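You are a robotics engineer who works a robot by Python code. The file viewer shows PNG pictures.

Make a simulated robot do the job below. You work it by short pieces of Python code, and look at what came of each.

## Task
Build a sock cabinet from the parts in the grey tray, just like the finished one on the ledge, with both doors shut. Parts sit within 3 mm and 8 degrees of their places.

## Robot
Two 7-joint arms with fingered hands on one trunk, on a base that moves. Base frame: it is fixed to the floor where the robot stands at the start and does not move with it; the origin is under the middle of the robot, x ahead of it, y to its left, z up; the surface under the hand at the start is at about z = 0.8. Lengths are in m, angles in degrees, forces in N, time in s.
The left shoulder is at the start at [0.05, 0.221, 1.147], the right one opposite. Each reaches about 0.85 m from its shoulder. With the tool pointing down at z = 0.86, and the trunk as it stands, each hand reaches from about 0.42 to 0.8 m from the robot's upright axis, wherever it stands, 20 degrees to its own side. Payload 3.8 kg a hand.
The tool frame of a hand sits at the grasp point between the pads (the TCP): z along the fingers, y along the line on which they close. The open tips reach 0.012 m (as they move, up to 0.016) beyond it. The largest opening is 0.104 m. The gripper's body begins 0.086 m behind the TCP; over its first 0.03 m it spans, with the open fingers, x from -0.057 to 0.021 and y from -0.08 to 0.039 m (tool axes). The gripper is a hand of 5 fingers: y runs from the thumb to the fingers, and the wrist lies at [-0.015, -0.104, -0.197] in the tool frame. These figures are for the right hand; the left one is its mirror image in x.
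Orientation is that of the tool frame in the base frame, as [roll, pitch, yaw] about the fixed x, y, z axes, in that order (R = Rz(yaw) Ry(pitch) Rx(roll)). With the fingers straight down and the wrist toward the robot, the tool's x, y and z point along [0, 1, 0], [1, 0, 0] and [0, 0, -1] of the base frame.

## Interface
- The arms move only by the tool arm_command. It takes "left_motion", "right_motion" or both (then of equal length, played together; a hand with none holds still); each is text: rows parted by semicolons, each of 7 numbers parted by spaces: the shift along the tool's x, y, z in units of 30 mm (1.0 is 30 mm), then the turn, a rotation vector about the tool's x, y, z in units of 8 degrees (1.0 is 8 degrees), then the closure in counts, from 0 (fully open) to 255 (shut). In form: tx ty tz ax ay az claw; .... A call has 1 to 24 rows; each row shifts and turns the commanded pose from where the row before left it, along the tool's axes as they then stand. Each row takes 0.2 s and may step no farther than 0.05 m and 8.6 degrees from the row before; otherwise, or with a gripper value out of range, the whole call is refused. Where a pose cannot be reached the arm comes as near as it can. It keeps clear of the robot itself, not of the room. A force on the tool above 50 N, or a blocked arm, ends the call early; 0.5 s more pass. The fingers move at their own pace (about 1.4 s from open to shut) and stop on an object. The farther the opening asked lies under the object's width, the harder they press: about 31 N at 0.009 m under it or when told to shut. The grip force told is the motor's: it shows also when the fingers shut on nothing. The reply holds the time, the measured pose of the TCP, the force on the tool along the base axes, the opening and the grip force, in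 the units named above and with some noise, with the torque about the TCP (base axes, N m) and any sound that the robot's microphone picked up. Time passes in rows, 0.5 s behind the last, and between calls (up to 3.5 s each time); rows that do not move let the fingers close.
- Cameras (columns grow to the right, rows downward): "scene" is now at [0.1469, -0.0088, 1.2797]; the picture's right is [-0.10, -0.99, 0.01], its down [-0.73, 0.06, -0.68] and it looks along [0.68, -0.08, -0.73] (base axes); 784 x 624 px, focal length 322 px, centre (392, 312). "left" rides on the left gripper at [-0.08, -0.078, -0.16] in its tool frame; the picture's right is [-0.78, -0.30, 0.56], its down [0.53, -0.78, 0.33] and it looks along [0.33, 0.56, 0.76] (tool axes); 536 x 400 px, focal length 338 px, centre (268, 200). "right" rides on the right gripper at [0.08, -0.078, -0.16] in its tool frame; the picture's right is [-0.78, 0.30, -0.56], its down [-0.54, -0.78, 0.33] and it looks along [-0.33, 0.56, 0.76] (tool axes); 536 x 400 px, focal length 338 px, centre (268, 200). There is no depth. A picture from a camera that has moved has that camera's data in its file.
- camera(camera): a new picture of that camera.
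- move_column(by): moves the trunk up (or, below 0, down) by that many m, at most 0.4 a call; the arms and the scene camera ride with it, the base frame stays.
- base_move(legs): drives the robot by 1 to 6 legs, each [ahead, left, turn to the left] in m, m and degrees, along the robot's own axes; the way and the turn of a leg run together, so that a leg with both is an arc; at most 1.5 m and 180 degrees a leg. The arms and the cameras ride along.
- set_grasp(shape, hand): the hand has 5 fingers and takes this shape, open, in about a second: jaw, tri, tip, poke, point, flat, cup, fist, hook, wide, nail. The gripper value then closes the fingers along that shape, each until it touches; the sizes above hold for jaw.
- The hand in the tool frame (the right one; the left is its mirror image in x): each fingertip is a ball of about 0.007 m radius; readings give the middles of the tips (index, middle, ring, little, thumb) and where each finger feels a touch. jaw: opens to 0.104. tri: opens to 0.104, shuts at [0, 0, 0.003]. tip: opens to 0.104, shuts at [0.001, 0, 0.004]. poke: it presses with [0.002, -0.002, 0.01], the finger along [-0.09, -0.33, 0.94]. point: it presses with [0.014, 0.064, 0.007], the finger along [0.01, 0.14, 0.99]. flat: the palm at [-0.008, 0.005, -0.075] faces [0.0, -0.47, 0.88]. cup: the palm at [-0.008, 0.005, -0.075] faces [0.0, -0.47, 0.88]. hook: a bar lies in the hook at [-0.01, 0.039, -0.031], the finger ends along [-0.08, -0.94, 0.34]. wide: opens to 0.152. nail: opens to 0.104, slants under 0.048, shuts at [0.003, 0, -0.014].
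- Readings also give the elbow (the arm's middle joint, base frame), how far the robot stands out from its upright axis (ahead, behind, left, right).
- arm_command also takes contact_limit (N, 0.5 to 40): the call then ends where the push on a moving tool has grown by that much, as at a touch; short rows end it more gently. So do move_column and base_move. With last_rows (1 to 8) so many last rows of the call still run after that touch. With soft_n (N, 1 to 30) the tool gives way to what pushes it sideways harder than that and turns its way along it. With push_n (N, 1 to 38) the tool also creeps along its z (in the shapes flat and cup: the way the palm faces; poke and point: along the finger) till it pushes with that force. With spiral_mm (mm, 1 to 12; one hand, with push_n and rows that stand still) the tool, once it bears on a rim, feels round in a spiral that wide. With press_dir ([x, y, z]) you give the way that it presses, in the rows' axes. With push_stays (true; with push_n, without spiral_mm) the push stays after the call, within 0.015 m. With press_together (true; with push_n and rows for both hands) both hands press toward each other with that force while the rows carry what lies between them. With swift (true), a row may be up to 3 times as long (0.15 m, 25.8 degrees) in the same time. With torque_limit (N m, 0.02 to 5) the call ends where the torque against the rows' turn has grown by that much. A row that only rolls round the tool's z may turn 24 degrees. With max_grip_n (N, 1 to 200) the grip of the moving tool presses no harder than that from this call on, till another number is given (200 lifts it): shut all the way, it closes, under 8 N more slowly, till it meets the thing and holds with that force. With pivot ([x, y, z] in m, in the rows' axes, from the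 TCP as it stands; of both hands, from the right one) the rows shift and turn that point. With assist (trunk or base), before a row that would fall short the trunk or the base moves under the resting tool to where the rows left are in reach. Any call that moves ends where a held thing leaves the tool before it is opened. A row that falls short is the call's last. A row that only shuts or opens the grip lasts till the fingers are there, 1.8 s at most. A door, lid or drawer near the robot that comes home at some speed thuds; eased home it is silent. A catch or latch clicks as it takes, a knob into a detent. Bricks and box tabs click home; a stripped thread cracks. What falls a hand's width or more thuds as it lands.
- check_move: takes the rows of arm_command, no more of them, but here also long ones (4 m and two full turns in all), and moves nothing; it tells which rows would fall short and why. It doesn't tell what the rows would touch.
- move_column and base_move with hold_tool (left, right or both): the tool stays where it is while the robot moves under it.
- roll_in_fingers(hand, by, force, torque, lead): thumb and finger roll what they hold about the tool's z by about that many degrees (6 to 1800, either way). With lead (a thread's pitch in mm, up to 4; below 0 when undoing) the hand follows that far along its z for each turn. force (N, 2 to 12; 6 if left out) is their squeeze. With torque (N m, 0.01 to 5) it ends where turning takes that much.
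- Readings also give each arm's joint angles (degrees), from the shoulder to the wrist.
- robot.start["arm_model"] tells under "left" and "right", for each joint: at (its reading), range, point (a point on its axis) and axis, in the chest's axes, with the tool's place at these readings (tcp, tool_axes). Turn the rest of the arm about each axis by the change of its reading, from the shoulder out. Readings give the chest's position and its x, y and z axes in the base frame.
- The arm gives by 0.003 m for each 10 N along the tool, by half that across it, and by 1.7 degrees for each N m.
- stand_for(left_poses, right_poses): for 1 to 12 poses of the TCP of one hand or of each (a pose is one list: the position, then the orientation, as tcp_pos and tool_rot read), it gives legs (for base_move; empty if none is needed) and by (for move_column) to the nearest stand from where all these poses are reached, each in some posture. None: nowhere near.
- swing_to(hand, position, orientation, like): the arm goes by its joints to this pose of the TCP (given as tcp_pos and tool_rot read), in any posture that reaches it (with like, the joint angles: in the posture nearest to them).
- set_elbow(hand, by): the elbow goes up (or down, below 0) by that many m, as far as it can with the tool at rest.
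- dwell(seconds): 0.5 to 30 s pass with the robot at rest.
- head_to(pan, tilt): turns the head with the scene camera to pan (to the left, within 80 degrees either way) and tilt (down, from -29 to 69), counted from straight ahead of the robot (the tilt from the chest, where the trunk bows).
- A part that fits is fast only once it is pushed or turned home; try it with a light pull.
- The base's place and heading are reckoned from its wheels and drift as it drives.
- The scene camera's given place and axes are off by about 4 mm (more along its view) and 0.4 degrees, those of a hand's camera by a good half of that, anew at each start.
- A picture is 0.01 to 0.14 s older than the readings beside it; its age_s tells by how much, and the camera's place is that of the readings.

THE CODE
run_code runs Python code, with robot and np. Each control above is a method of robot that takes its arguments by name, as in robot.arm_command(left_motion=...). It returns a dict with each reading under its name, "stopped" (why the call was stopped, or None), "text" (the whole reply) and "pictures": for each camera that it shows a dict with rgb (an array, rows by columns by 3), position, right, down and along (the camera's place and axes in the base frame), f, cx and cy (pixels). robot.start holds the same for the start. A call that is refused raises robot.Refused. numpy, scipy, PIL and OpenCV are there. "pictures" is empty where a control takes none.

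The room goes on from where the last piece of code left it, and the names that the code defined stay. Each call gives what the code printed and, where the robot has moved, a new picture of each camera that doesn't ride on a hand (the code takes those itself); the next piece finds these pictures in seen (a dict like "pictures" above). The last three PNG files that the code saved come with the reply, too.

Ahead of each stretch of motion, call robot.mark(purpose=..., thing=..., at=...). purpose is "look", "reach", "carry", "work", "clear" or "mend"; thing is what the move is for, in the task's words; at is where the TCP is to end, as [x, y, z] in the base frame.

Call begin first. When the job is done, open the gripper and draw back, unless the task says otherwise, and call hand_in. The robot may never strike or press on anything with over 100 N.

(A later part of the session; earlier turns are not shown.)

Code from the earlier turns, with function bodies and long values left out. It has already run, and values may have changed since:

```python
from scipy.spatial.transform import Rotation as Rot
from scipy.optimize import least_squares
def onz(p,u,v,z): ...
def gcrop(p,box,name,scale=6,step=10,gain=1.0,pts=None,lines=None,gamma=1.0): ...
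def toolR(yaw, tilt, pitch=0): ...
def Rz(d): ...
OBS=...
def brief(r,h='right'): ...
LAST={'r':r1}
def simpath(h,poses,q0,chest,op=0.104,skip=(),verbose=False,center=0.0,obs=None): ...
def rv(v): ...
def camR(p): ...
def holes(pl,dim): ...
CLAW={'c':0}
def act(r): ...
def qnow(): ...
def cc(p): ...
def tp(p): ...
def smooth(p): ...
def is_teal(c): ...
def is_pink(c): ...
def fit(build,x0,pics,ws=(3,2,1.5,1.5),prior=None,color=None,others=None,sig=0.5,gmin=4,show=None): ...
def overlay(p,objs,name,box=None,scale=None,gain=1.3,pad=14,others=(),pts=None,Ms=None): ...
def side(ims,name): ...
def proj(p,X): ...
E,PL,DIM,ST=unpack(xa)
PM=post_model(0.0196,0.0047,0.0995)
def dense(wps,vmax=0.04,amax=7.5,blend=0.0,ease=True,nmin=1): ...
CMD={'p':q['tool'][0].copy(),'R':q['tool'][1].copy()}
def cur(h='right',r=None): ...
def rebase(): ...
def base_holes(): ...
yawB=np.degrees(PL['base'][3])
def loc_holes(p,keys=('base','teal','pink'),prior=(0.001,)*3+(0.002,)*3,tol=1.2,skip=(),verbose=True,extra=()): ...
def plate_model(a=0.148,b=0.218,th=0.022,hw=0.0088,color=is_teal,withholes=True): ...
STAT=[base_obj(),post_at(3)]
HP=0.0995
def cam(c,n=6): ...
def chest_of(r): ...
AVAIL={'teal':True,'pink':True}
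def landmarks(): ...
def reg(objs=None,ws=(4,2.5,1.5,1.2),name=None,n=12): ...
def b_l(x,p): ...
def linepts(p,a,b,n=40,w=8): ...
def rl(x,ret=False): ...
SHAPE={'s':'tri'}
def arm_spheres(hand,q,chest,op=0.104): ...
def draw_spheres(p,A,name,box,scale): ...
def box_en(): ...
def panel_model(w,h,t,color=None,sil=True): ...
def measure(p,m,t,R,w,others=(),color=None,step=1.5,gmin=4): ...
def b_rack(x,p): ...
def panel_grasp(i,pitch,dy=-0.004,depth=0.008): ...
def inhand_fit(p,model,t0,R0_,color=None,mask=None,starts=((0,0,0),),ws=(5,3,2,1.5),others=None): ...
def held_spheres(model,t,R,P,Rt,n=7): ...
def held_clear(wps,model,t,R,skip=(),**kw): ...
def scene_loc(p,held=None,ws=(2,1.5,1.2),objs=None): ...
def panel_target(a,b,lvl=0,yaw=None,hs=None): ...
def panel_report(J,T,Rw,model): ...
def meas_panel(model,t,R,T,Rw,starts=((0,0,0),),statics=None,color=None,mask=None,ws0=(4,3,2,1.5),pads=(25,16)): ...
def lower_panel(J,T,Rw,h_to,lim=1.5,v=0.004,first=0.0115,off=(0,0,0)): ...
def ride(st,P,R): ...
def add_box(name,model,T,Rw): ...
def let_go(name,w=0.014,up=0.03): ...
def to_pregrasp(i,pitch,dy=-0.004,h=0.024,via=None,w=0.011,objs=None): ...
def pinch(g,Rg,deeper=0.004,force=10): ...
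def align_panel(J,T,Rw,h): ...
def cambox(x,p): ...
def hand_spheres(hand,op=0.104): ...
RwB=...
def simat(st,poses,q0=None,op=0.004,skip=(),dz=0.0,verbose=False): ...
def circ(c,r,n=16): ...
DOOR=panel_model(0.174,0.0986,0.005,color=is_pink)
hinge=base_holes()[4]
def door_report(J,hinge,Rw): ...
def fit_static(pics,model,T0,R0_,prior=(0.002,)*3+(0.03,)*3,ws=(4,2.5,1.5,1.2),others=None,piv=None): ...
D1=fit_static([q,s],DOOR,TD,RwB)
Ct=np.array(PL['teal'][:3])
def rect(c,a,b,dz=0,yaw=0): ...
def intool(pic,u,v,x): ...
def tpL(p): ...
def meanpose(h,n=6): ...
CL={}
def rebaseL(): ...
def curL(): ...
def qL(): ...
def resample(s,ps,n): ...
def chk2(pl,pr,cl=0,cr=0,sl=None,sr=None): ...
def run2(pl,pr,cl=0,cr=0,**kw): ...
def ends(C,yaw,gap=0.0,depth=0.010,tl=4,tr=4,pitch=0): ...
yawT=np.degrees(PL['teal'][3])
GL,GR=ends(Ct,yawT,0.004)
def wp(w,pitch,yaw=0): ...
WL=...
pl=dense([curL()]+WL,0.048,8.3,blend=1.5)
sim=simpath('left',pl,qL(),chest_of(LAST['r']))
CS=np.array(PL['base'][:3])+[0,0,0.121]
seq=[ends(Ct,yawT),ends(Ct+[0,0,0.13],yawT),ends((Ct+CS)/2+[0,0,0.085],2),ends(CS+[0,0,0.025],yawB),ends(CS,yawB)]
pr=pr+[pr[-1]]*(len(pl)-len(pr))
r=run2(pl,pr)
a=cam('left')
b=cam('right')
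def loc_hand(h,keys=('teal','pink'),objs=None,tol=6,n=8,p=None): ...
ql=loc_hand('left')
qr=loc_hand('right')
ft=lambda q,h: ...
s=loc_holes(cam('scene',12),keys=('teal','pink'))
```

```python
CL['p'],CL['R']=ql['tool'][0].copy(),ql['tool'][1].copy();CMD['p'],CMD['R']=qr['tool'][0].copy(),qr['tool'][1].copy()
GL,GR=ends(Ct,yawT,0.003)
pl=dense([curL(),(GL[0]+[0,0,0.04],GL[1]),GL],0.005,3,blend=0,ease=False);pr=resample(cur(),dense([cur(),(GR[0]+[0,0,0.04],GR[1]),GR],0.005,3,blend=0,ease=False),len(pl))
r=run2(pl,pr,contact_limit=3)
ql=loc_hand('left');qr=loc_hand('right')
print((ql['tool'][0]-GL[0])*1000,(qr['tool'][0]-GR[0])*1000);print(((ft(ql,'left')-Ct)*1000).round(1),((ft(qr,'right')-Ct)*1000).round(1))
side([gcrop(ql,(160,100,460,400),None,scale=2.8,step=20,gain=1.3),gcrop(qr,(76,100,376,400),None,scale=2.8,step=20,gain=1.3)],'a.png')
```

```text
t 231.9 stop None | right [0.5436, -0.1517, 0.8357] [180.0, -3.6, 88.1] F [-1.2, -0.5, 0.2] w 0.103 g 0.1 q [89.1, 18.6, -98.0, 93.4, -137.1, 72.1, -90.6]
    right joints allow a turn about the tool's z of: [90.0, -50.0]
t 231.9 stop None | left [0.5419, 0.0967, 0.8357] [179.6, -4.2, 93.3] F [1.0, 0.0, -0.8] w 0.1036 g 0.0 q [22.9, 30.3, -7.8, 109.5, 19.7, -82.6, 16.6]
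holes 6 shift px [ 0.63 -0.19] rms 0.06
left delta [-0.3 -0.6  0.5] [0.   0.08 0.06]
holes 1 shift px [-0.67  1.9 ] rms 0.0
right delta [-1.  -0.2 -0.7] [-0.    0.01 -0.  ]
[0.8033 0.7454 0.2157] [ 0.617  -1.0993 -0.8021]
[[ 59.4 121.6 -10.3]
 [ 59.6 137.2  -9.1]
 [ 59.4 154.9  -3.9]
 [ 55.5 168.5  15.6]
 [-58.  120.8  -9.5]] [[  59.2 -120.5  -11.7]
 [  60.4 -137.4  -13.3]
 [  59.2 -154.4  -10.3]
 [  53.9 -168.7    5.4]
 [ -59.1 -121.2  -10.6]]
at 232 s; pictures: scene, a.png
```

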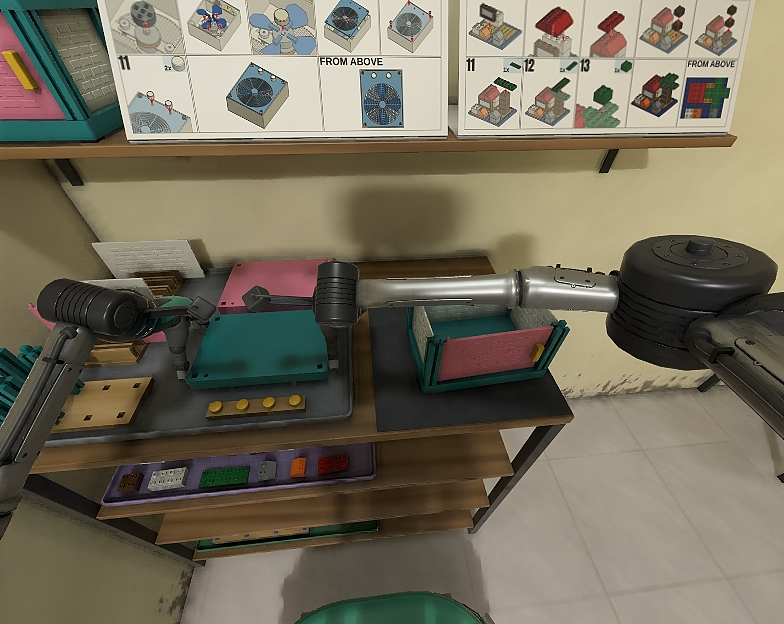

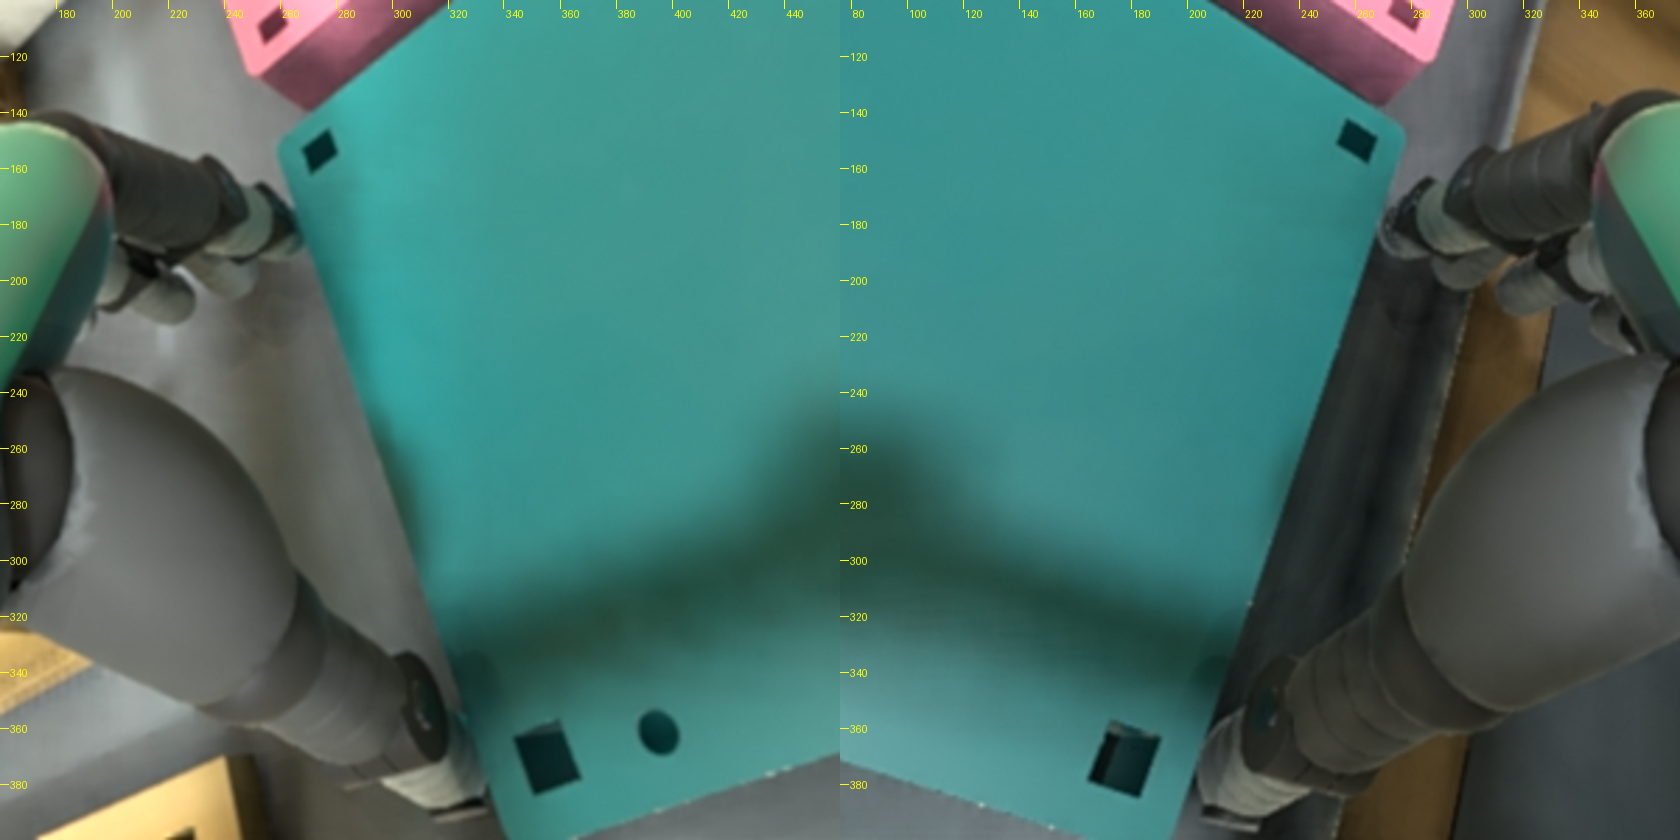

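```python
CL['p'],CL['R']=ql['tool'][0].copy(),ql['tool'][1].copy();CMD['p'],CMD['R']=qr['tool'][0].copy(),qr['tool'][1].copy()
robot.mark(purpose="reach",thing="teal shelf, squeezed between both hands",at=[float(v) for v in ends(Ct,yawT)[1][0]])
piv=[float(v) for v in cur()[1].T@(Ct-[0,0,0.0107]-cur()[0])]
r=run2([curL()]*6,[cur()]*6,push_n=10,press_together=True,pivot=piv)
def show2(r):
    for h in('left','right'): print(h,r[h+'_fingertips'][0],r[h+'_fingertips'][4],'touch',r.get(h+'_touch'),'meanF',r.get(h+'_mean force'),'T',r[h+'_ft_torque'])
show2(r)
a=cam('left');b=cam('right')
side([gcrop(a,(160,100,460,400),None,scale=2.8,step=20,gain=1.3),gcrop(b,(76,100,376,400),None,scale=2.8,step=20,gain=1.3)],'a.png')
```

```text
t 233.6 stop None | right [0.5454, -0.1449, 0.8365] [-179.8, -3.3, 87.7] F [1.2, -10.5, 0.3] w 0.0975 g 0.1 q [89.1, 16.9, -97.8, 91.7, -136.7, 72.8, -90.6]
    right_mean force: [-0.3, -6.11, 0.6] | right_touch: [[0.0107, 0.0559, -0.0024], -, -, -, [0.0042, -0.0588, -0.0014]] | right joints allow a turn about the tool's z of: [90.0, -60.0]
t 233.6 stop None | left [0.5418, 0.0894, 0.8355] [179.6, -4.4, 93.7] F [-0.3, 11.0, -0.1] w 0.0988 g 0.0 q [23.3, 29.6, -8.7, 109.8, 18.3, -83.2, 17.5]
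left [-0.0055, 0.0593, 0.0031] [0.0019, -0.0591, 0.0022] touch [[-0.0095, 0.0548, -0.0068], None, None, None, [-0.0038, -0.0575, -0.0062]] meanF [-0.13, 6.06, 0.17] T [-0.04, 0.03, 0.06]
right [0.0048, 0.0582, 0.0035] [-0.003, -0.0586, 0.0025] touch [[0.0107, 0.0559, -0.0024], None, None, None, [0.0042, -0.0588, -0.0014]] meanF [-0.3, -6.11, 0.6] T [0.06, 0.03, -0.06]
at 234 s; pictures: scene, a.png
```

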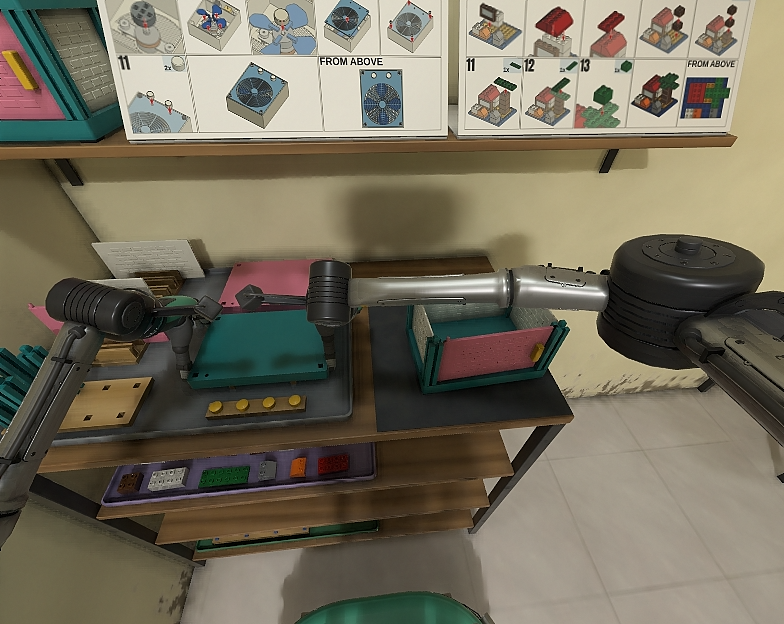

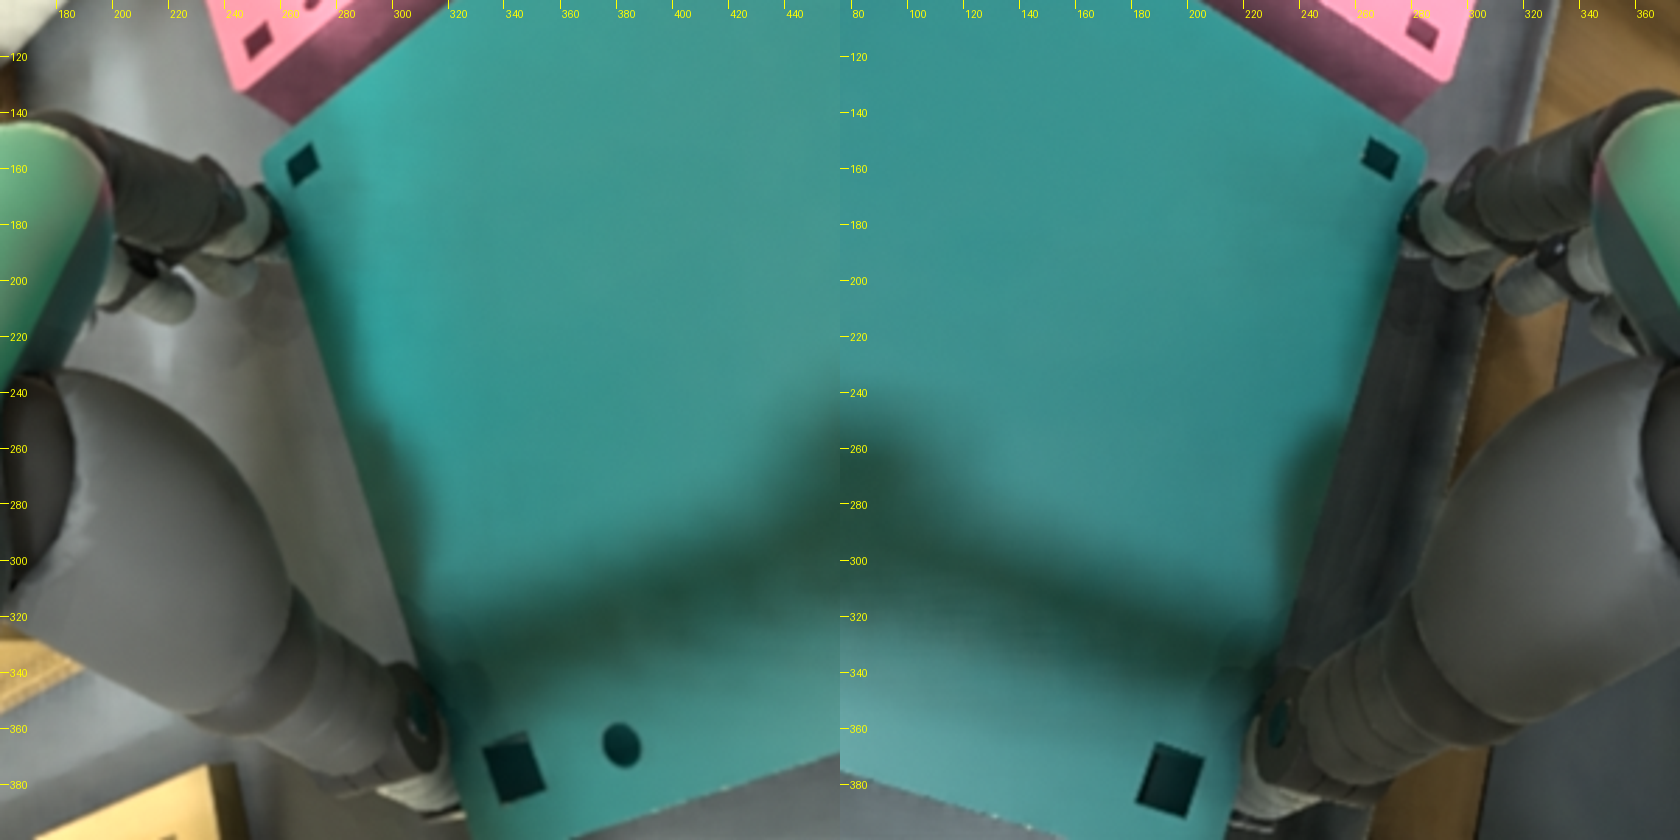

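```python
def rigid(pose,C0,D,C1): return (C1+D@(pose[0]-C0),D@pose[1])
def carry2(C0,poses,push=11,**kw):
    """poses: list of (C,D): plate point and its turn since the start of the call"""
    L0_,R0__=curL(),cur()
    pl=[rigid(L0_,C0,D,C) for C,D in poses];pr=[rigid(R0__,C0,D,C) for C,D in poses]
    if push: kw.update(push_n=push,press_together=True)
    return run2(pl,pr,**kw)
robot.mark(purpose="carry",thing="teal shelf",at=[float(v) for v in ends(CS,yawB)[1][0]])
I3=np.eye(3)
r=carry2(Ct,[(Ct+[0,0,z],I3) for z in (0.003,0.008,0.012,0.012,0.012,0.012)]);show2(r)
a=cam('left');b=cam('right')
side([gcrop(a,(160,100,460,400),None,scale=2.8,step=20,gain=1.3),gcrop(b,(76,100,376,400),None,scale=2.8,step=20,gain=1.3)],'a.png')
```

```text
t 235.4 stop None | right [0.5451, -0.1473, 0.8461] [-179.8, -3.4, 87.6] F [-1.3, -11.2, -1.3] w 0.0965 g 0.1 q [90.0, 17.5, -97.2, 92.8, -135.7, 73.6, -91.0]
    right_mean force: [-0.23, -12.22, -1.08] | right_touch: [[0.0126, 0.0577, -0.0014], -, -, -, [0.0058, -0.0593, -0.0008]] | right joints allow a turn about the tool's z of: [90.0, -60.0]
t 235.4 stop None | left [0.5421, 0.0912, 0.8471] [179.6, -4.4, 93.5] F [0.1, 12.2, -0.3] w 0.0966 g 0.0 q [24.3, 30.0, -8.1, 110.6, 19.2, -84.9, 17.2]
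left [-0.0069, 0.0568, 0.0036] [-0.0015, -0.0606, 0.001] touch [[-0.0121, 0.056, -0.0066], None, None, None, [-0.0071, -0.0585, -0.0059]] meanF [0.07, 12.41, -0.62] T [-0.06, -0.06, -0.03]
right [0.0074, 0.0578, 0.0025] [0.0, -0.0589, 0.0025] touch [[0.0126, 0.0577, -0.0014], None, None, None, [0.0058, -0.0593, -0.0008]] meanF [-0.23, -12.22, -1.08] T [0.02, 0.04, 0.16]
at 236 s; pictures: scene, a.png
```

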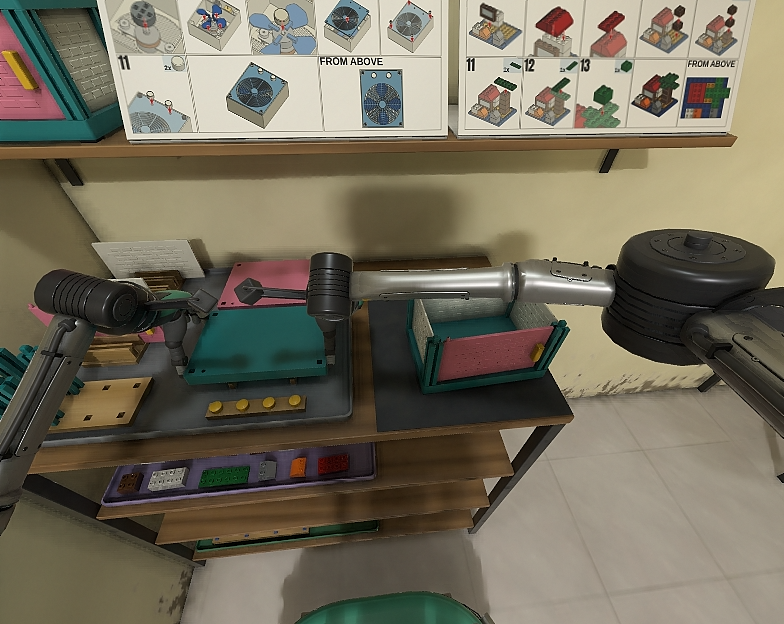

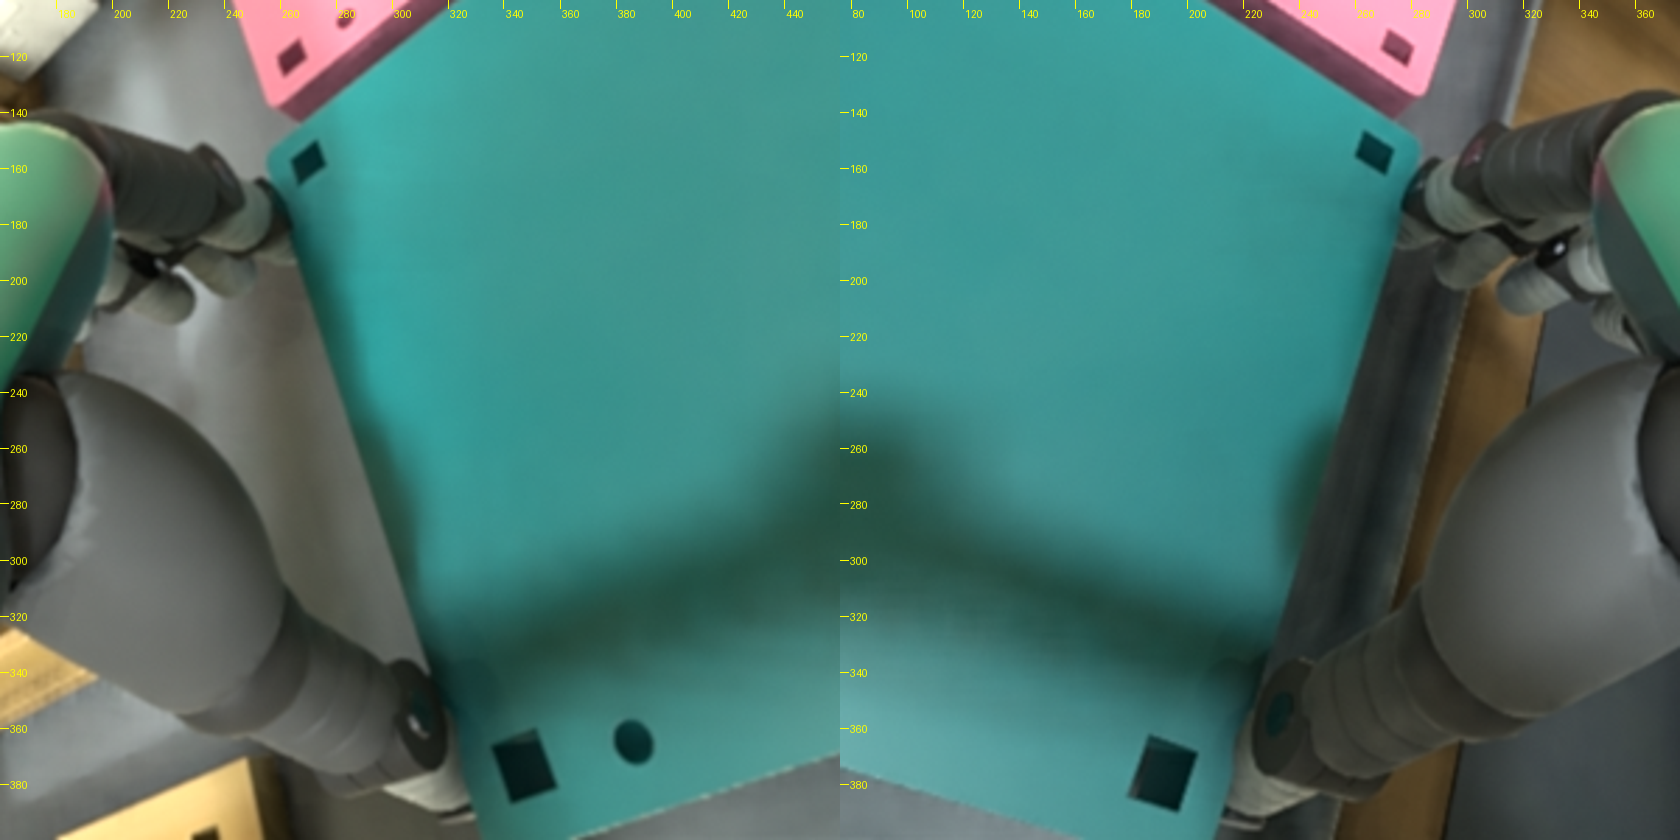

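```python
AVAIL['teal']=False
OBS['plates']=([0.635,-0.144,0.8],[0.786,0.078,0.8435])
r=robot.move_column(by=0.125);act(r);brief(r,'left');show2(r);rebase();rebaseL()
def plate_meas(C0,R0_,color=is_teal,statics=None,tol=3,name='a.png',pics=None,verbose=True):
    """pose of a held plate from the scene camera"""
    statics=statics if statics is not None else landmarks()+STAT;m=dict(PLM2,color=color)
    p=cam('scene',12);occ=np.r_[arm_spheres('right',qnow(),chest_of(LAST['r'])),arm_spheres('left',qL(),chest_of(LAST['r']))];occ[:,3]+=0.002
    q=cc(p);q['_sm']=smooth(p);q['occ']=occ;c0=np.array(q['position'])
    def b(x,_):
        Rr=rv(x[3:]);return [(mm,c0+Rr@(t-c0)+x[:3],Rr@R_) for mm,t,R_ in statics]
    x,info=fit(b,np.zeros(6),[q],ws=(2.5,1.5,1.2),prior=(0.0007,)*3+(0.002,)*3,others=[(m,C0,R0_)])
    Rr=rv(x[3:]).T;s=dict(q,position=c0-Rr@x[:3],right=Rr@q['right'],down=Rr@q['down'],along=Rr@q['along'])
    b2=lambda y,_:[(m,C0+y[:3],rv(y[3:])@R0_)]
    y,i2=fit(b2,np.zeros(6),[s],ws=(4,2.5,1.5,1.2),prior=(0.004,0.004,0.002,0.01,0.01,0.02))
    _,C,Rw=b2(y,0)[0]
    if verbose: print('cam',(x[:3]*1000).round(1),np.degrees(x[3:]).round(2),info['n'],info['med'],'plate',C,np.degrees(Rot.from_matrix(Rw).as_rotvec()).round(2),i2['n'],i2['med'])
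    if name: overlay(s,[(m,C,Rw)]+list(statics),name,box=None,gain=1.4)
    return C,Rw,s
PLM2=plate_model(0.149,0.219,0.0215)
C,Rw,s=plate_meas(Ct+[0,0,0.136],Rz(yawT))
```

```text
t 240.1 stop None | right [0.5443, -0.1469, 0.9707] [-179.6, -3.8, 87.2] F [-0.1, -9.6, -0.8] w 0.0959 g 0.1 q [87.8, 14.1, -102.9, 84.3, -130.3, 66.3, -91.8]
    right_touch: [[0.0114, 0.0516, 0.0011], -, -, -, [0.0048, -0.056, 0.0024]]
t 240.1 stop None | left [0.5412, 0.0897, 0.9696] [179.8, -4.4, 93.9] F [-0.4, 9.2, -1.0] w 0.0956 g 0.0 q [23.2, 27.0, -10.1, 102.3, 17.4, -82.6, 15.3]
left [-0.0056, 0.0501, 0.0044] [0.0005, -0.0557, 0.0006] touch [[-0.0107, 0.0485, -0.006], None, None, None, [-0.0062, -0.0552, -0.0014]] meanF None T [-0.01, -0.04, 0.16]
right [0.006, 0.0516, 0.0053] [-0.0008, -0.0558, 0.0021] touch [[0.0114, 0.0516, 0.0011], None, None, None, [0.0048, -0.056, 0.0024]] meanF None T [0.0, 0.05, -0.15]
cam [ 0.2  0.1 -0.3] [0.02 0.01 0.01] 709 0.18 plate [ 0.5311 -0.0346  0.9783] [-0.16 -0.53  0.12] 298 0.16
at 241 s; pictures: scene, a.png
```

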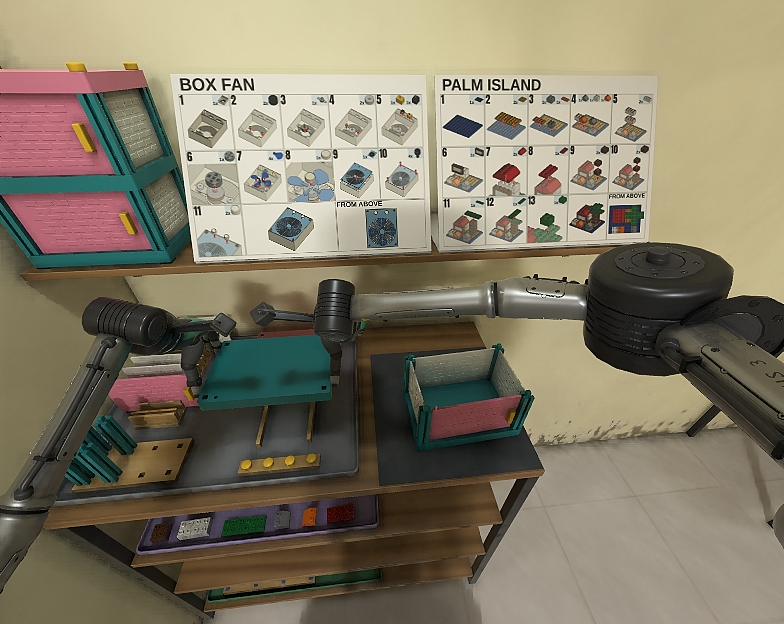

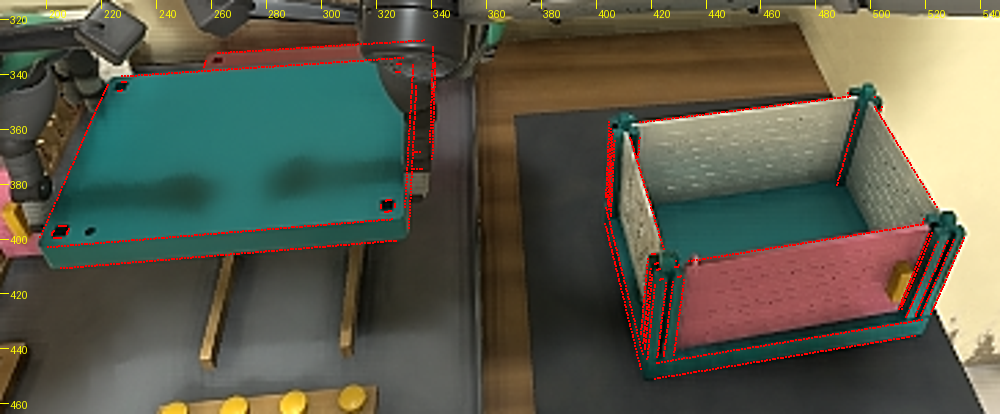

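```python
def post_tops(pics,lvl=0,hs=None,yaw=None,others=None):
    hs=base_holes() if hs is None else hs;out=[];yaw=yawB if yaw is None else yaw
    for j in range(4):
        h=hs[j];oth=[o for o in (others or STAT) if not(o[0]['boxes'] is PM['boxes'] and np.linalg.norm(o[1]-h-[0,0,HP])<0.01)]
        b=lambda x,_:[(dict(PM,color=is_teal),h+rv([x[0],x[1],0])@[0,0,HP],rv([x[0],x[1],0])@Rz(yaw)@rv([0,0,x[2]]))]
        x,info=fit(b,np.zeros(3),pics,ws=(2,1.5,1.2),prior=(0.015,0.015,0.03),others=oth)
        d=Rz(yaw).T@(rv([x[0],x[1],0])@[0,0,HP+0.008]);out.append(d[:2]);print(j,(d[:2]*1000).round(1),'twist',np.degrees(x[2]).round(1),info['n'],info['med'])
    return np.array(out)
PT=post_tops([s])
D1b=fit_static([s],DOOR,D1['T'],D1['Rw'],others=[o for o in STAT if o[0] is not DOOR],prior=(0.0005,)*3+(0.02,)*3,piv=hinge);door_report(D1b,hinge,RwB)
CS=np.array(PL['base'][:3])+[0,0,0.121]
Dn=RwB@Rw.T
path=dense([(C,I3),(CS+[0,0.07,0.028],rv(Rot.from_matrix(Dn).as_rotvec()*0.9)),(CS+[0,0,0.023],Dn,0.02),(CS+[0,0,0.018],Dn,0.008)],0.032,4,blend=3)
pl=[rigid(curL(),C,D_,C_) for C_,D_ in path];pr=[rigid(cur(),C,D_,C_) for C_,D_ in path];print(len(path))
print(chk2(pl,pr))
print(simpath('left',pl,qL(),chest_of(LAST['r'])),simpath('right',pr,qnow(),chest_of(LAST['r'])))
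```

```text
0 [ 0.1 -0. ] twist -0.1 153 0.25
1 [-0.1 -0.1] twist -0.1 96 0.12
2 [-0.1 -0.6] twist 0.2 83 0.35
3 [0.2 0.4] twist -0.3 38 0.14
fit n 55 med 0.14 d [ 0.   0.1 -0. ] [0.12 0.08 0.07]
pin tip [-0.3  0.3 -8.7] top pin [ 0.4 -0.5 98.9] right bottom [   2.8 -167.8   -1. ] right top [   3.3 -168.6   97.6]
17
every row is in reach
left fingertips at the last pose, as now bent (base frame): [[0.574, -0.282, 0.961], [0.57, -0.264, 0.961], [0.569, -0.247, 0.966], [0.564, -0.234, 0.986], [0.46, -0.287, 0.962]]
right fingertips at the last pose, as now bent (base frame): [[0.592, -0.503, 0.957], [0.599, -0.52, 0.956], [0.6, -0.536, 0.959], [0.597, -0.553, 0.977], [0.485, -0.514, 0.961]]
({'post2_0': 0.01, 'post0_0': 0.013, 'sideL0': 0.023, 'back0': 0.027, 'door0': 0.036}, 'err', np.float64(0.0), 'margin', 10, array([ 38., -13., -44.,  78., -15., -92.,  48.])) ({'post3_0': 0.009, 'post2_0': 0.022, 'post1_0': 0.011, 'post0_0': 0.028, 'sideL0': 0.032, 'sideR0': 0.021, 'back0': 0.024, 'door0': 0.03}, 'err', np.float64(0.0), 'margin', 33, array([  93.,   69., -111.,   99., -116.,   39., -135.]))
at 243 s; pictures: scene
```

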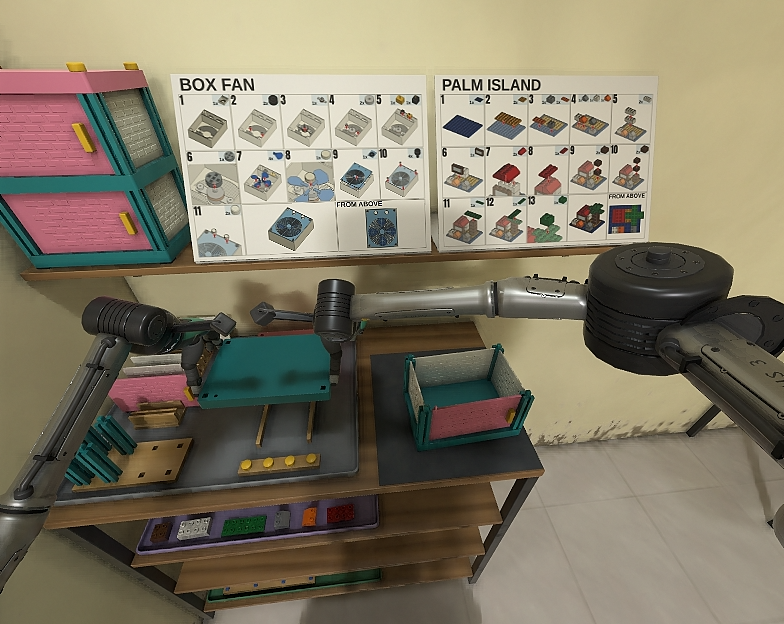

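```python
r=carry2(C,path,push=10);show2(r)
a=cam('left',3);b=cam('right',3)
side([gcrop(a,(160,100,460,400),None,scale=2.8,step=20,gain=1.3),gcrop(b,(76,100,376,400),None,scale=2.8,step=20,gain=1.3)],'b.png')
C,Rw,s=plate_meas(CS+[0,0,0.018],RwB)
def plate_report(C,Rw,CS,RwT):
    H1=holes([0,0,0,0],DIM);d=np.array([RwT.T@((C+Rw@(h-[0,0,0.0215]))-(CS+RwT@(h-[0,0,0.0215]))) for h in H1]);print('holes FL FR BL BR hinge (mm)\n',(d*1000).round(1));return d
plate_report(C,Rw,CS,RwB)
```

```text
t 248.7 stop None | right [0.5361, -0.4799, 0.9619] [-179.2, -4.1, 91.6] F [0.8, -0.3, 0.1] w 0.0971 g 0.0 q [90.5, 66.0, -107.4, 101.7, -120.4, 42.3, -128.5]
    right joints allow a turn about the tool's z of: [160.0, -20.0]
t 248.7 stop None | left [0.5167, -0.3144, 0.9638] [-179.8, -4.3, 96.7] F [0.2, -0.6, -0.1] w 0.1027 g 0.0 q [40.0, -18.5, -43.7, 71.2, -17.0, -90.7, 49.1]
left [-0.0056, 0.0571, 0.0027] [0.0002, -0.0596, 0.002] touch None meanF None T [0.02, 0.01, -0.04]
right [0.006, 0.0559, 0.0038] [-0.0002, -0.0592, 0.0015] touch None meanF None T [0.0, 0.02, 0.0]
cam [-0.1  0.1  0. ] [0.   0.02 0.04] 440 0.2 plate [ 0.5121 -0.4038  0.9681] [-0.08  0.    4.48] 54 0.15
holes FL FR BL BR hinge (mm)
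 [[-0.7 -0.6 17.9]
 [ 0.9 -0.5 18.2]
 [-0.7  0.5 17.9]
 [ 0.9  0.5 18.2]
 [-0.6 -0.6 17.9]]
at 250 s; pictures: scene, b.png, a.png
```

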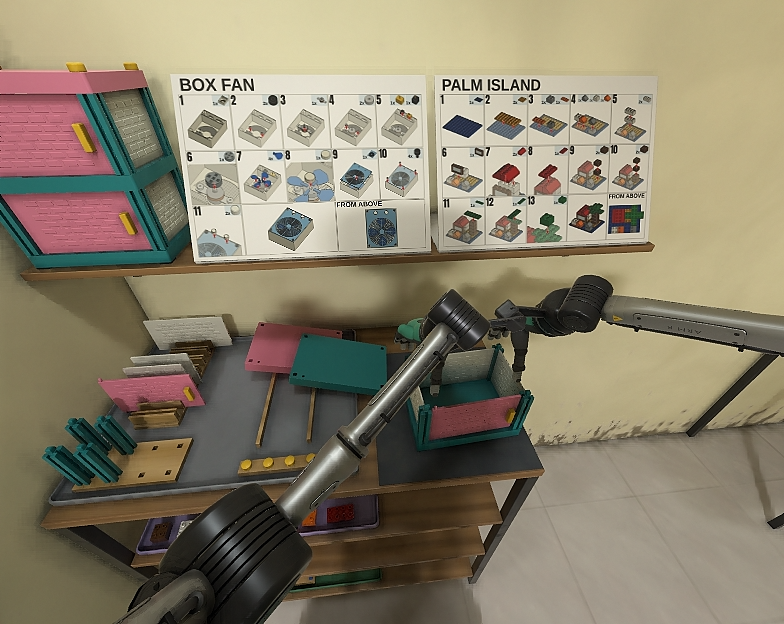

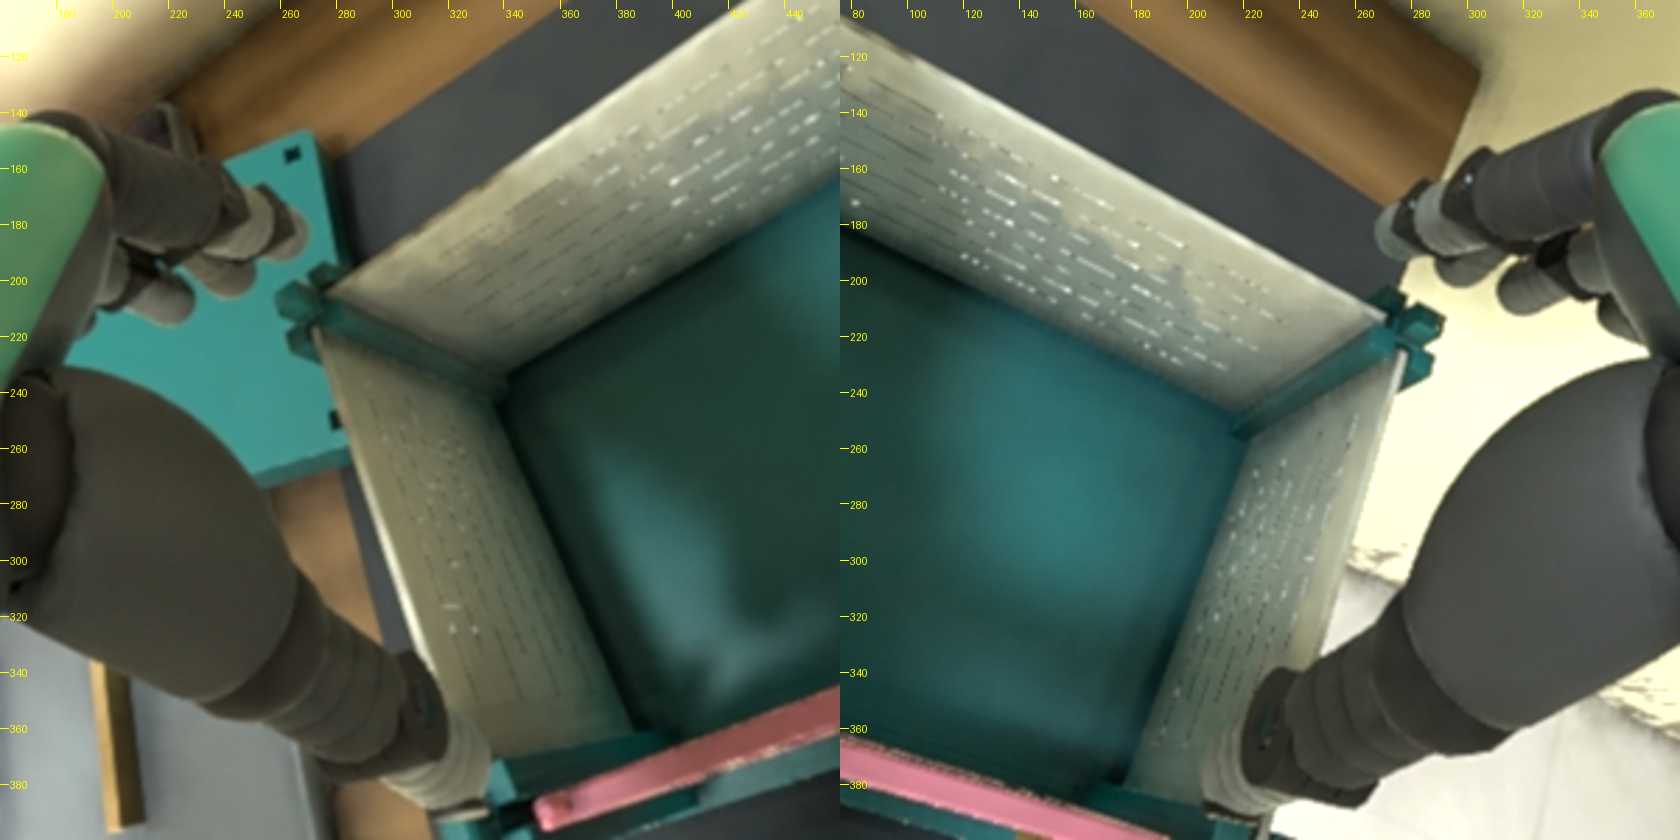

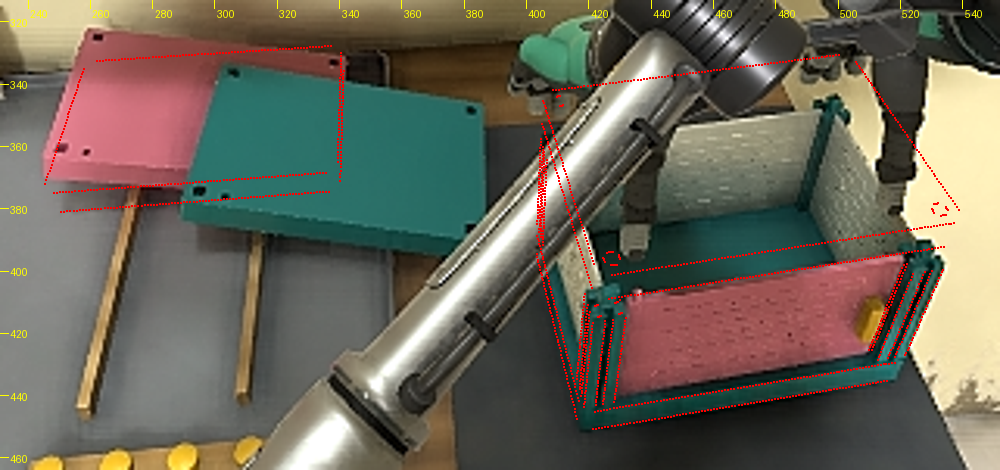

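```python
print(r['text'][-600:])
AVAIL['pink']=False
p=cam('scene',16)
occ=np.r_[arm_spheres('right',qnow(),chest_of(LAST['r'])),arm_spheres('left',qL(),chest_of(LAST['r']))]
gcrop(p,(230,305,410,415),'a.png',scale=8,step=10,gain=1.4)
a=cam('left',8);gcrop(a,(0,0,536,400),'b.png',scale=2.4,step=20,gain=1.2)
SF=s;SFp=p;LF=a
```

```text
0001], [-0.0427, 0.0564, -0.019], [-0.0002, -0.0592, 0.0015]]
right_joint angles: [90.5, 66.0, -107.4, 101.7, -120.4, 42.3, -128.5]
right_elbow: [0.169, -0.6766, 1.2662]
left joints allow a turn about the tool's z of: [110.0, 0.0]
right joints allow a turn about the tool's z of: [160.0, -20.0]
trunk travel left (down, up): [-0.348, 0.109]
robot x, y, heading: [-0.0004, -0.1974, 0.2]
stands out: [0.61, 0.391, 0.334, 0.547]
chest position: [-0.0195, -0.2, 1.2766]
chest axes: [[0.9994, 0.0094, -0.0329], [-0.0094, 1.0, 0.0001], [0.0329, 0.0002, 0.9995]]
head pan, tilt: [-6.1, 36.0]
stops so far: 1
at 254 s; pictures: a.png, b.png
```

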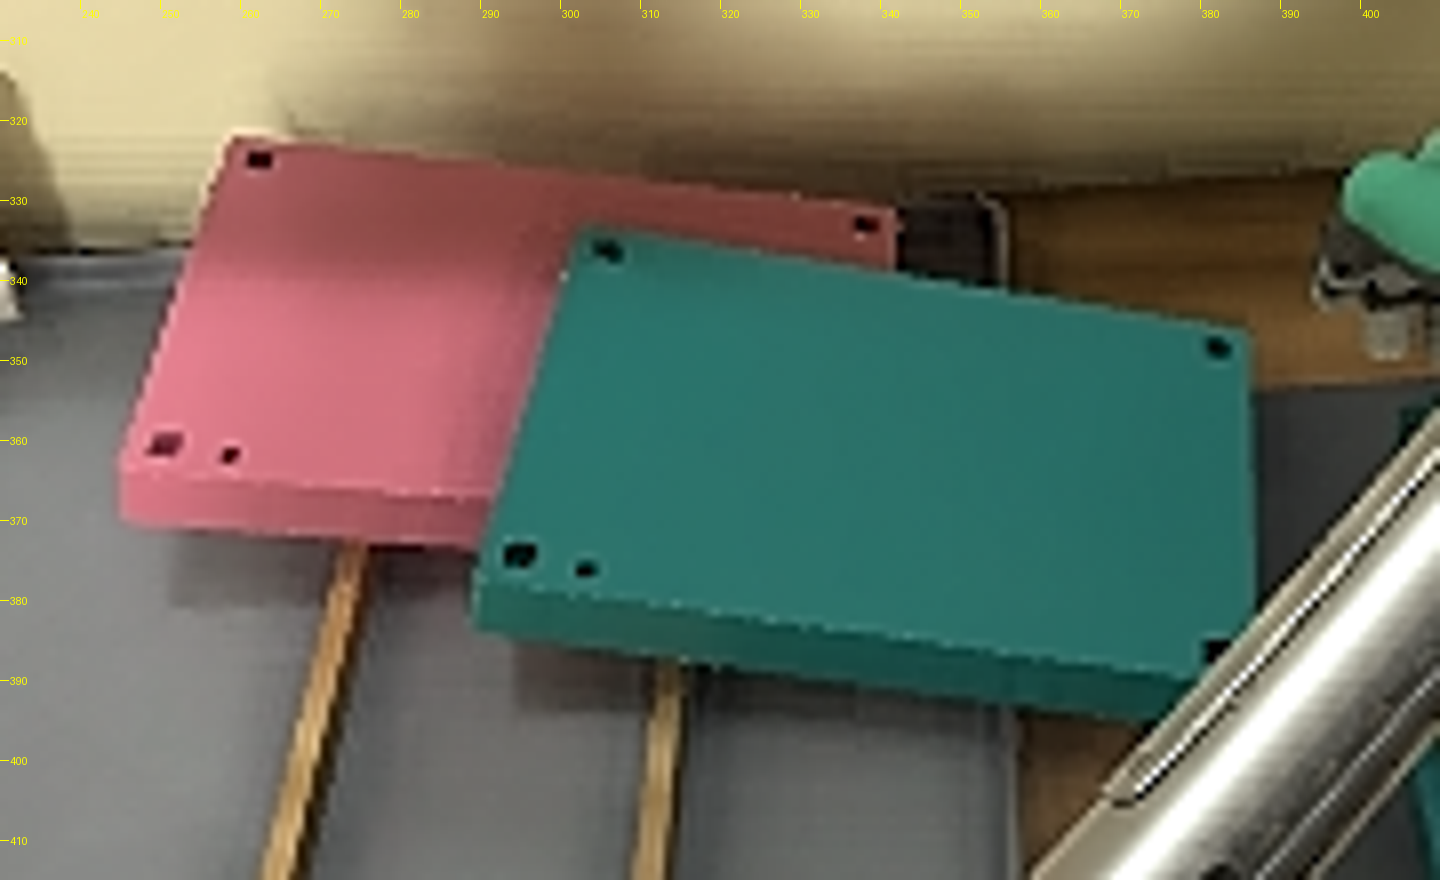

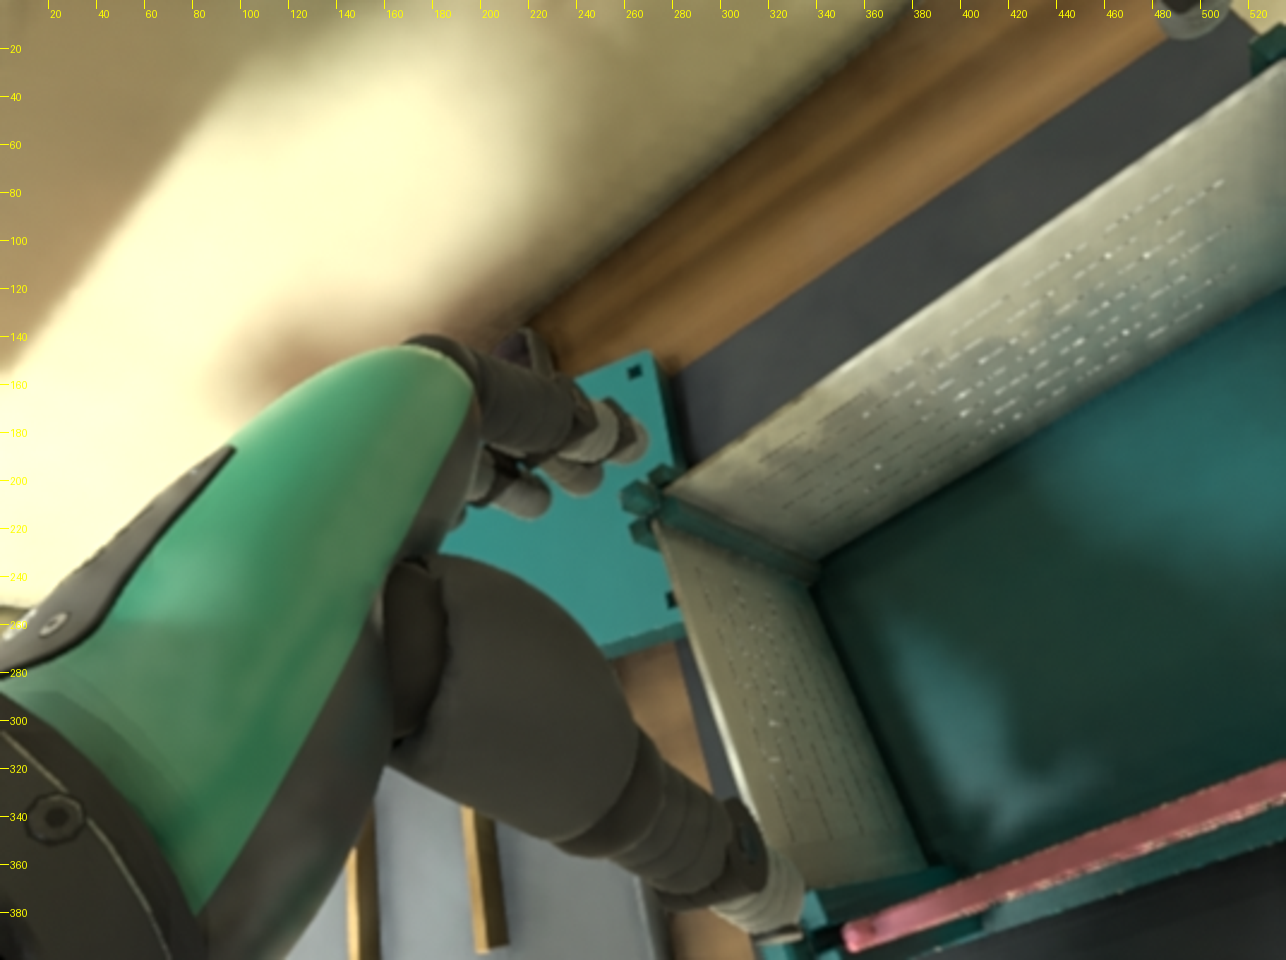

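```python
def occ2(grow=0.002):
    o=np.r_[arm_spheres('right',qnow(),chest_of(LAST['r'])),arm_spheres('left',qL(),chest_of(LAST['r']))];o[:,3]+=grow;return o
def scene2(statics=None,others=(),n=12):
    statics=statics if statics is not None else landmarks()+STAT
    p=cam('scene',n);q=cc(p);q['_sm']=smooth(p);q['occ']=occ2();c0=np.array(q['position'])
    def b(x,_):
        Rr=rv(x[3:]);return [(mm,c0+Rr@(t-c0)+x[:3],Rr@R_) for mm,t,R_ in statics]
    x,info=fit(b,np.zeros(6),[q],ws=(2.5,1.5,1.2),prior=(0.0007,)*3+(0.002,)*3,others=list(others))
    Rr=rv(x[3:]).T;print('scene',(x[:3]*1000).round(1),np.degrees(x[3:]).round(2),info['n'],info['med'])
    return dict(q,position=c0-Rr@x[:3],right=Rr@q['right'],down=Rr@q['down'],along=Rr@q['along'])
H0=holes([0,0,0,0],DIM)
def pnp(obs,C0,r0=(0,0,0)):
    f=lambda x:np.concatenate([proj(p_,x[:3]+rv(x[3:])@H0[j])[0]-uv for p_,j,uv in obs])
    o=least_squares(f,np.r_[C0,np.radians(r0)],x_scale=0.001);print(o.x[:3],np.degrees(o.x[3:]).round(1),'res',np.abs(o.fun).max().round(2));return o.x[:3],rv(o.x[3:])
s=scene2();a=cc(cam('left',8))
CT,RT=pnp([(s,0,(295,374.3)),(s,4,(303.2,376.2)),(s,2,(306,336.2)),(s,3,(382.2,348.4)),(s,1,(382.3,386.3)),(a,3,(264.5,155)),(a,1,(281,249.5))],[0.66,-0.15,0.85],(10,0,0))
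CP,RPk=pnp([(s,0,(250.5,360.5)),(s,4,(258.7,361.8)),(s,2,(262.3,324.8)),(s,3,(338.2,333))],[0.71,-0.03,0.85],(10,0,0))
PINK=dict(PLM2,color=is_pink)
def refine(pics,objs,prior=(0.004,)*3+(0.03,)*3,ws=(2.5,1.5,1.2)):
    b=lambda x,_:[(m,t+x[6*i:6*i+3],rv(x[6*i+3:6*i+6])@R_) for i,(m,t,R_) in enumerate(objs)]
    x,info=fit(b,np.zeros(6*len(objs)),pics,ws=ws,prior=prior*len(objs),others=STAT);o=b(x,0)
    for m,t,R_ in o: print(t,np.degrees(Rot.from_matrix(R_).as_rotvec()).round(2),'corners z',[round((t+R_@[sx*0.075,sy*0.11,-0.0215])[2],4) for sx,sy in((-1,1),(-1,-1),(1,1),(1,-1))])
    print(info['n'],info['med']);return o
o=refine([s],[(PLM2,CT,RT),(PINK,CP,RPk)])
overlay(s,o,'a.png',box=(230,305,410,415),scale=7,gain=1.4)
```

```text
scene [-0.   0.1  0. ] [0.02 0.   0.01] 498 0.18
[ 0.6538 -0.1502  0.8499] [13.3  0.3 -4.7] res 0.34
[ 0.71   -0.0387  0.8561] [13.3 -0.2  0.1] res 0.03
[ 0.6537 -0.15    0.8499] [13.12 -0.12 -4.67] corners z [np.float64(0.8545), np.float64(0.8046), np.float64(0.8534), np.float64(0.8035)]
[ 0.7096 -0.0385  0.8558] [13.13  0.1   0.33] corners z [np.float64(0.8599), np.float64(0.8099), np.float64(0.8597), np.float64(0.8098)]
262 0.14
at 257 s; pictures: a.png
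```

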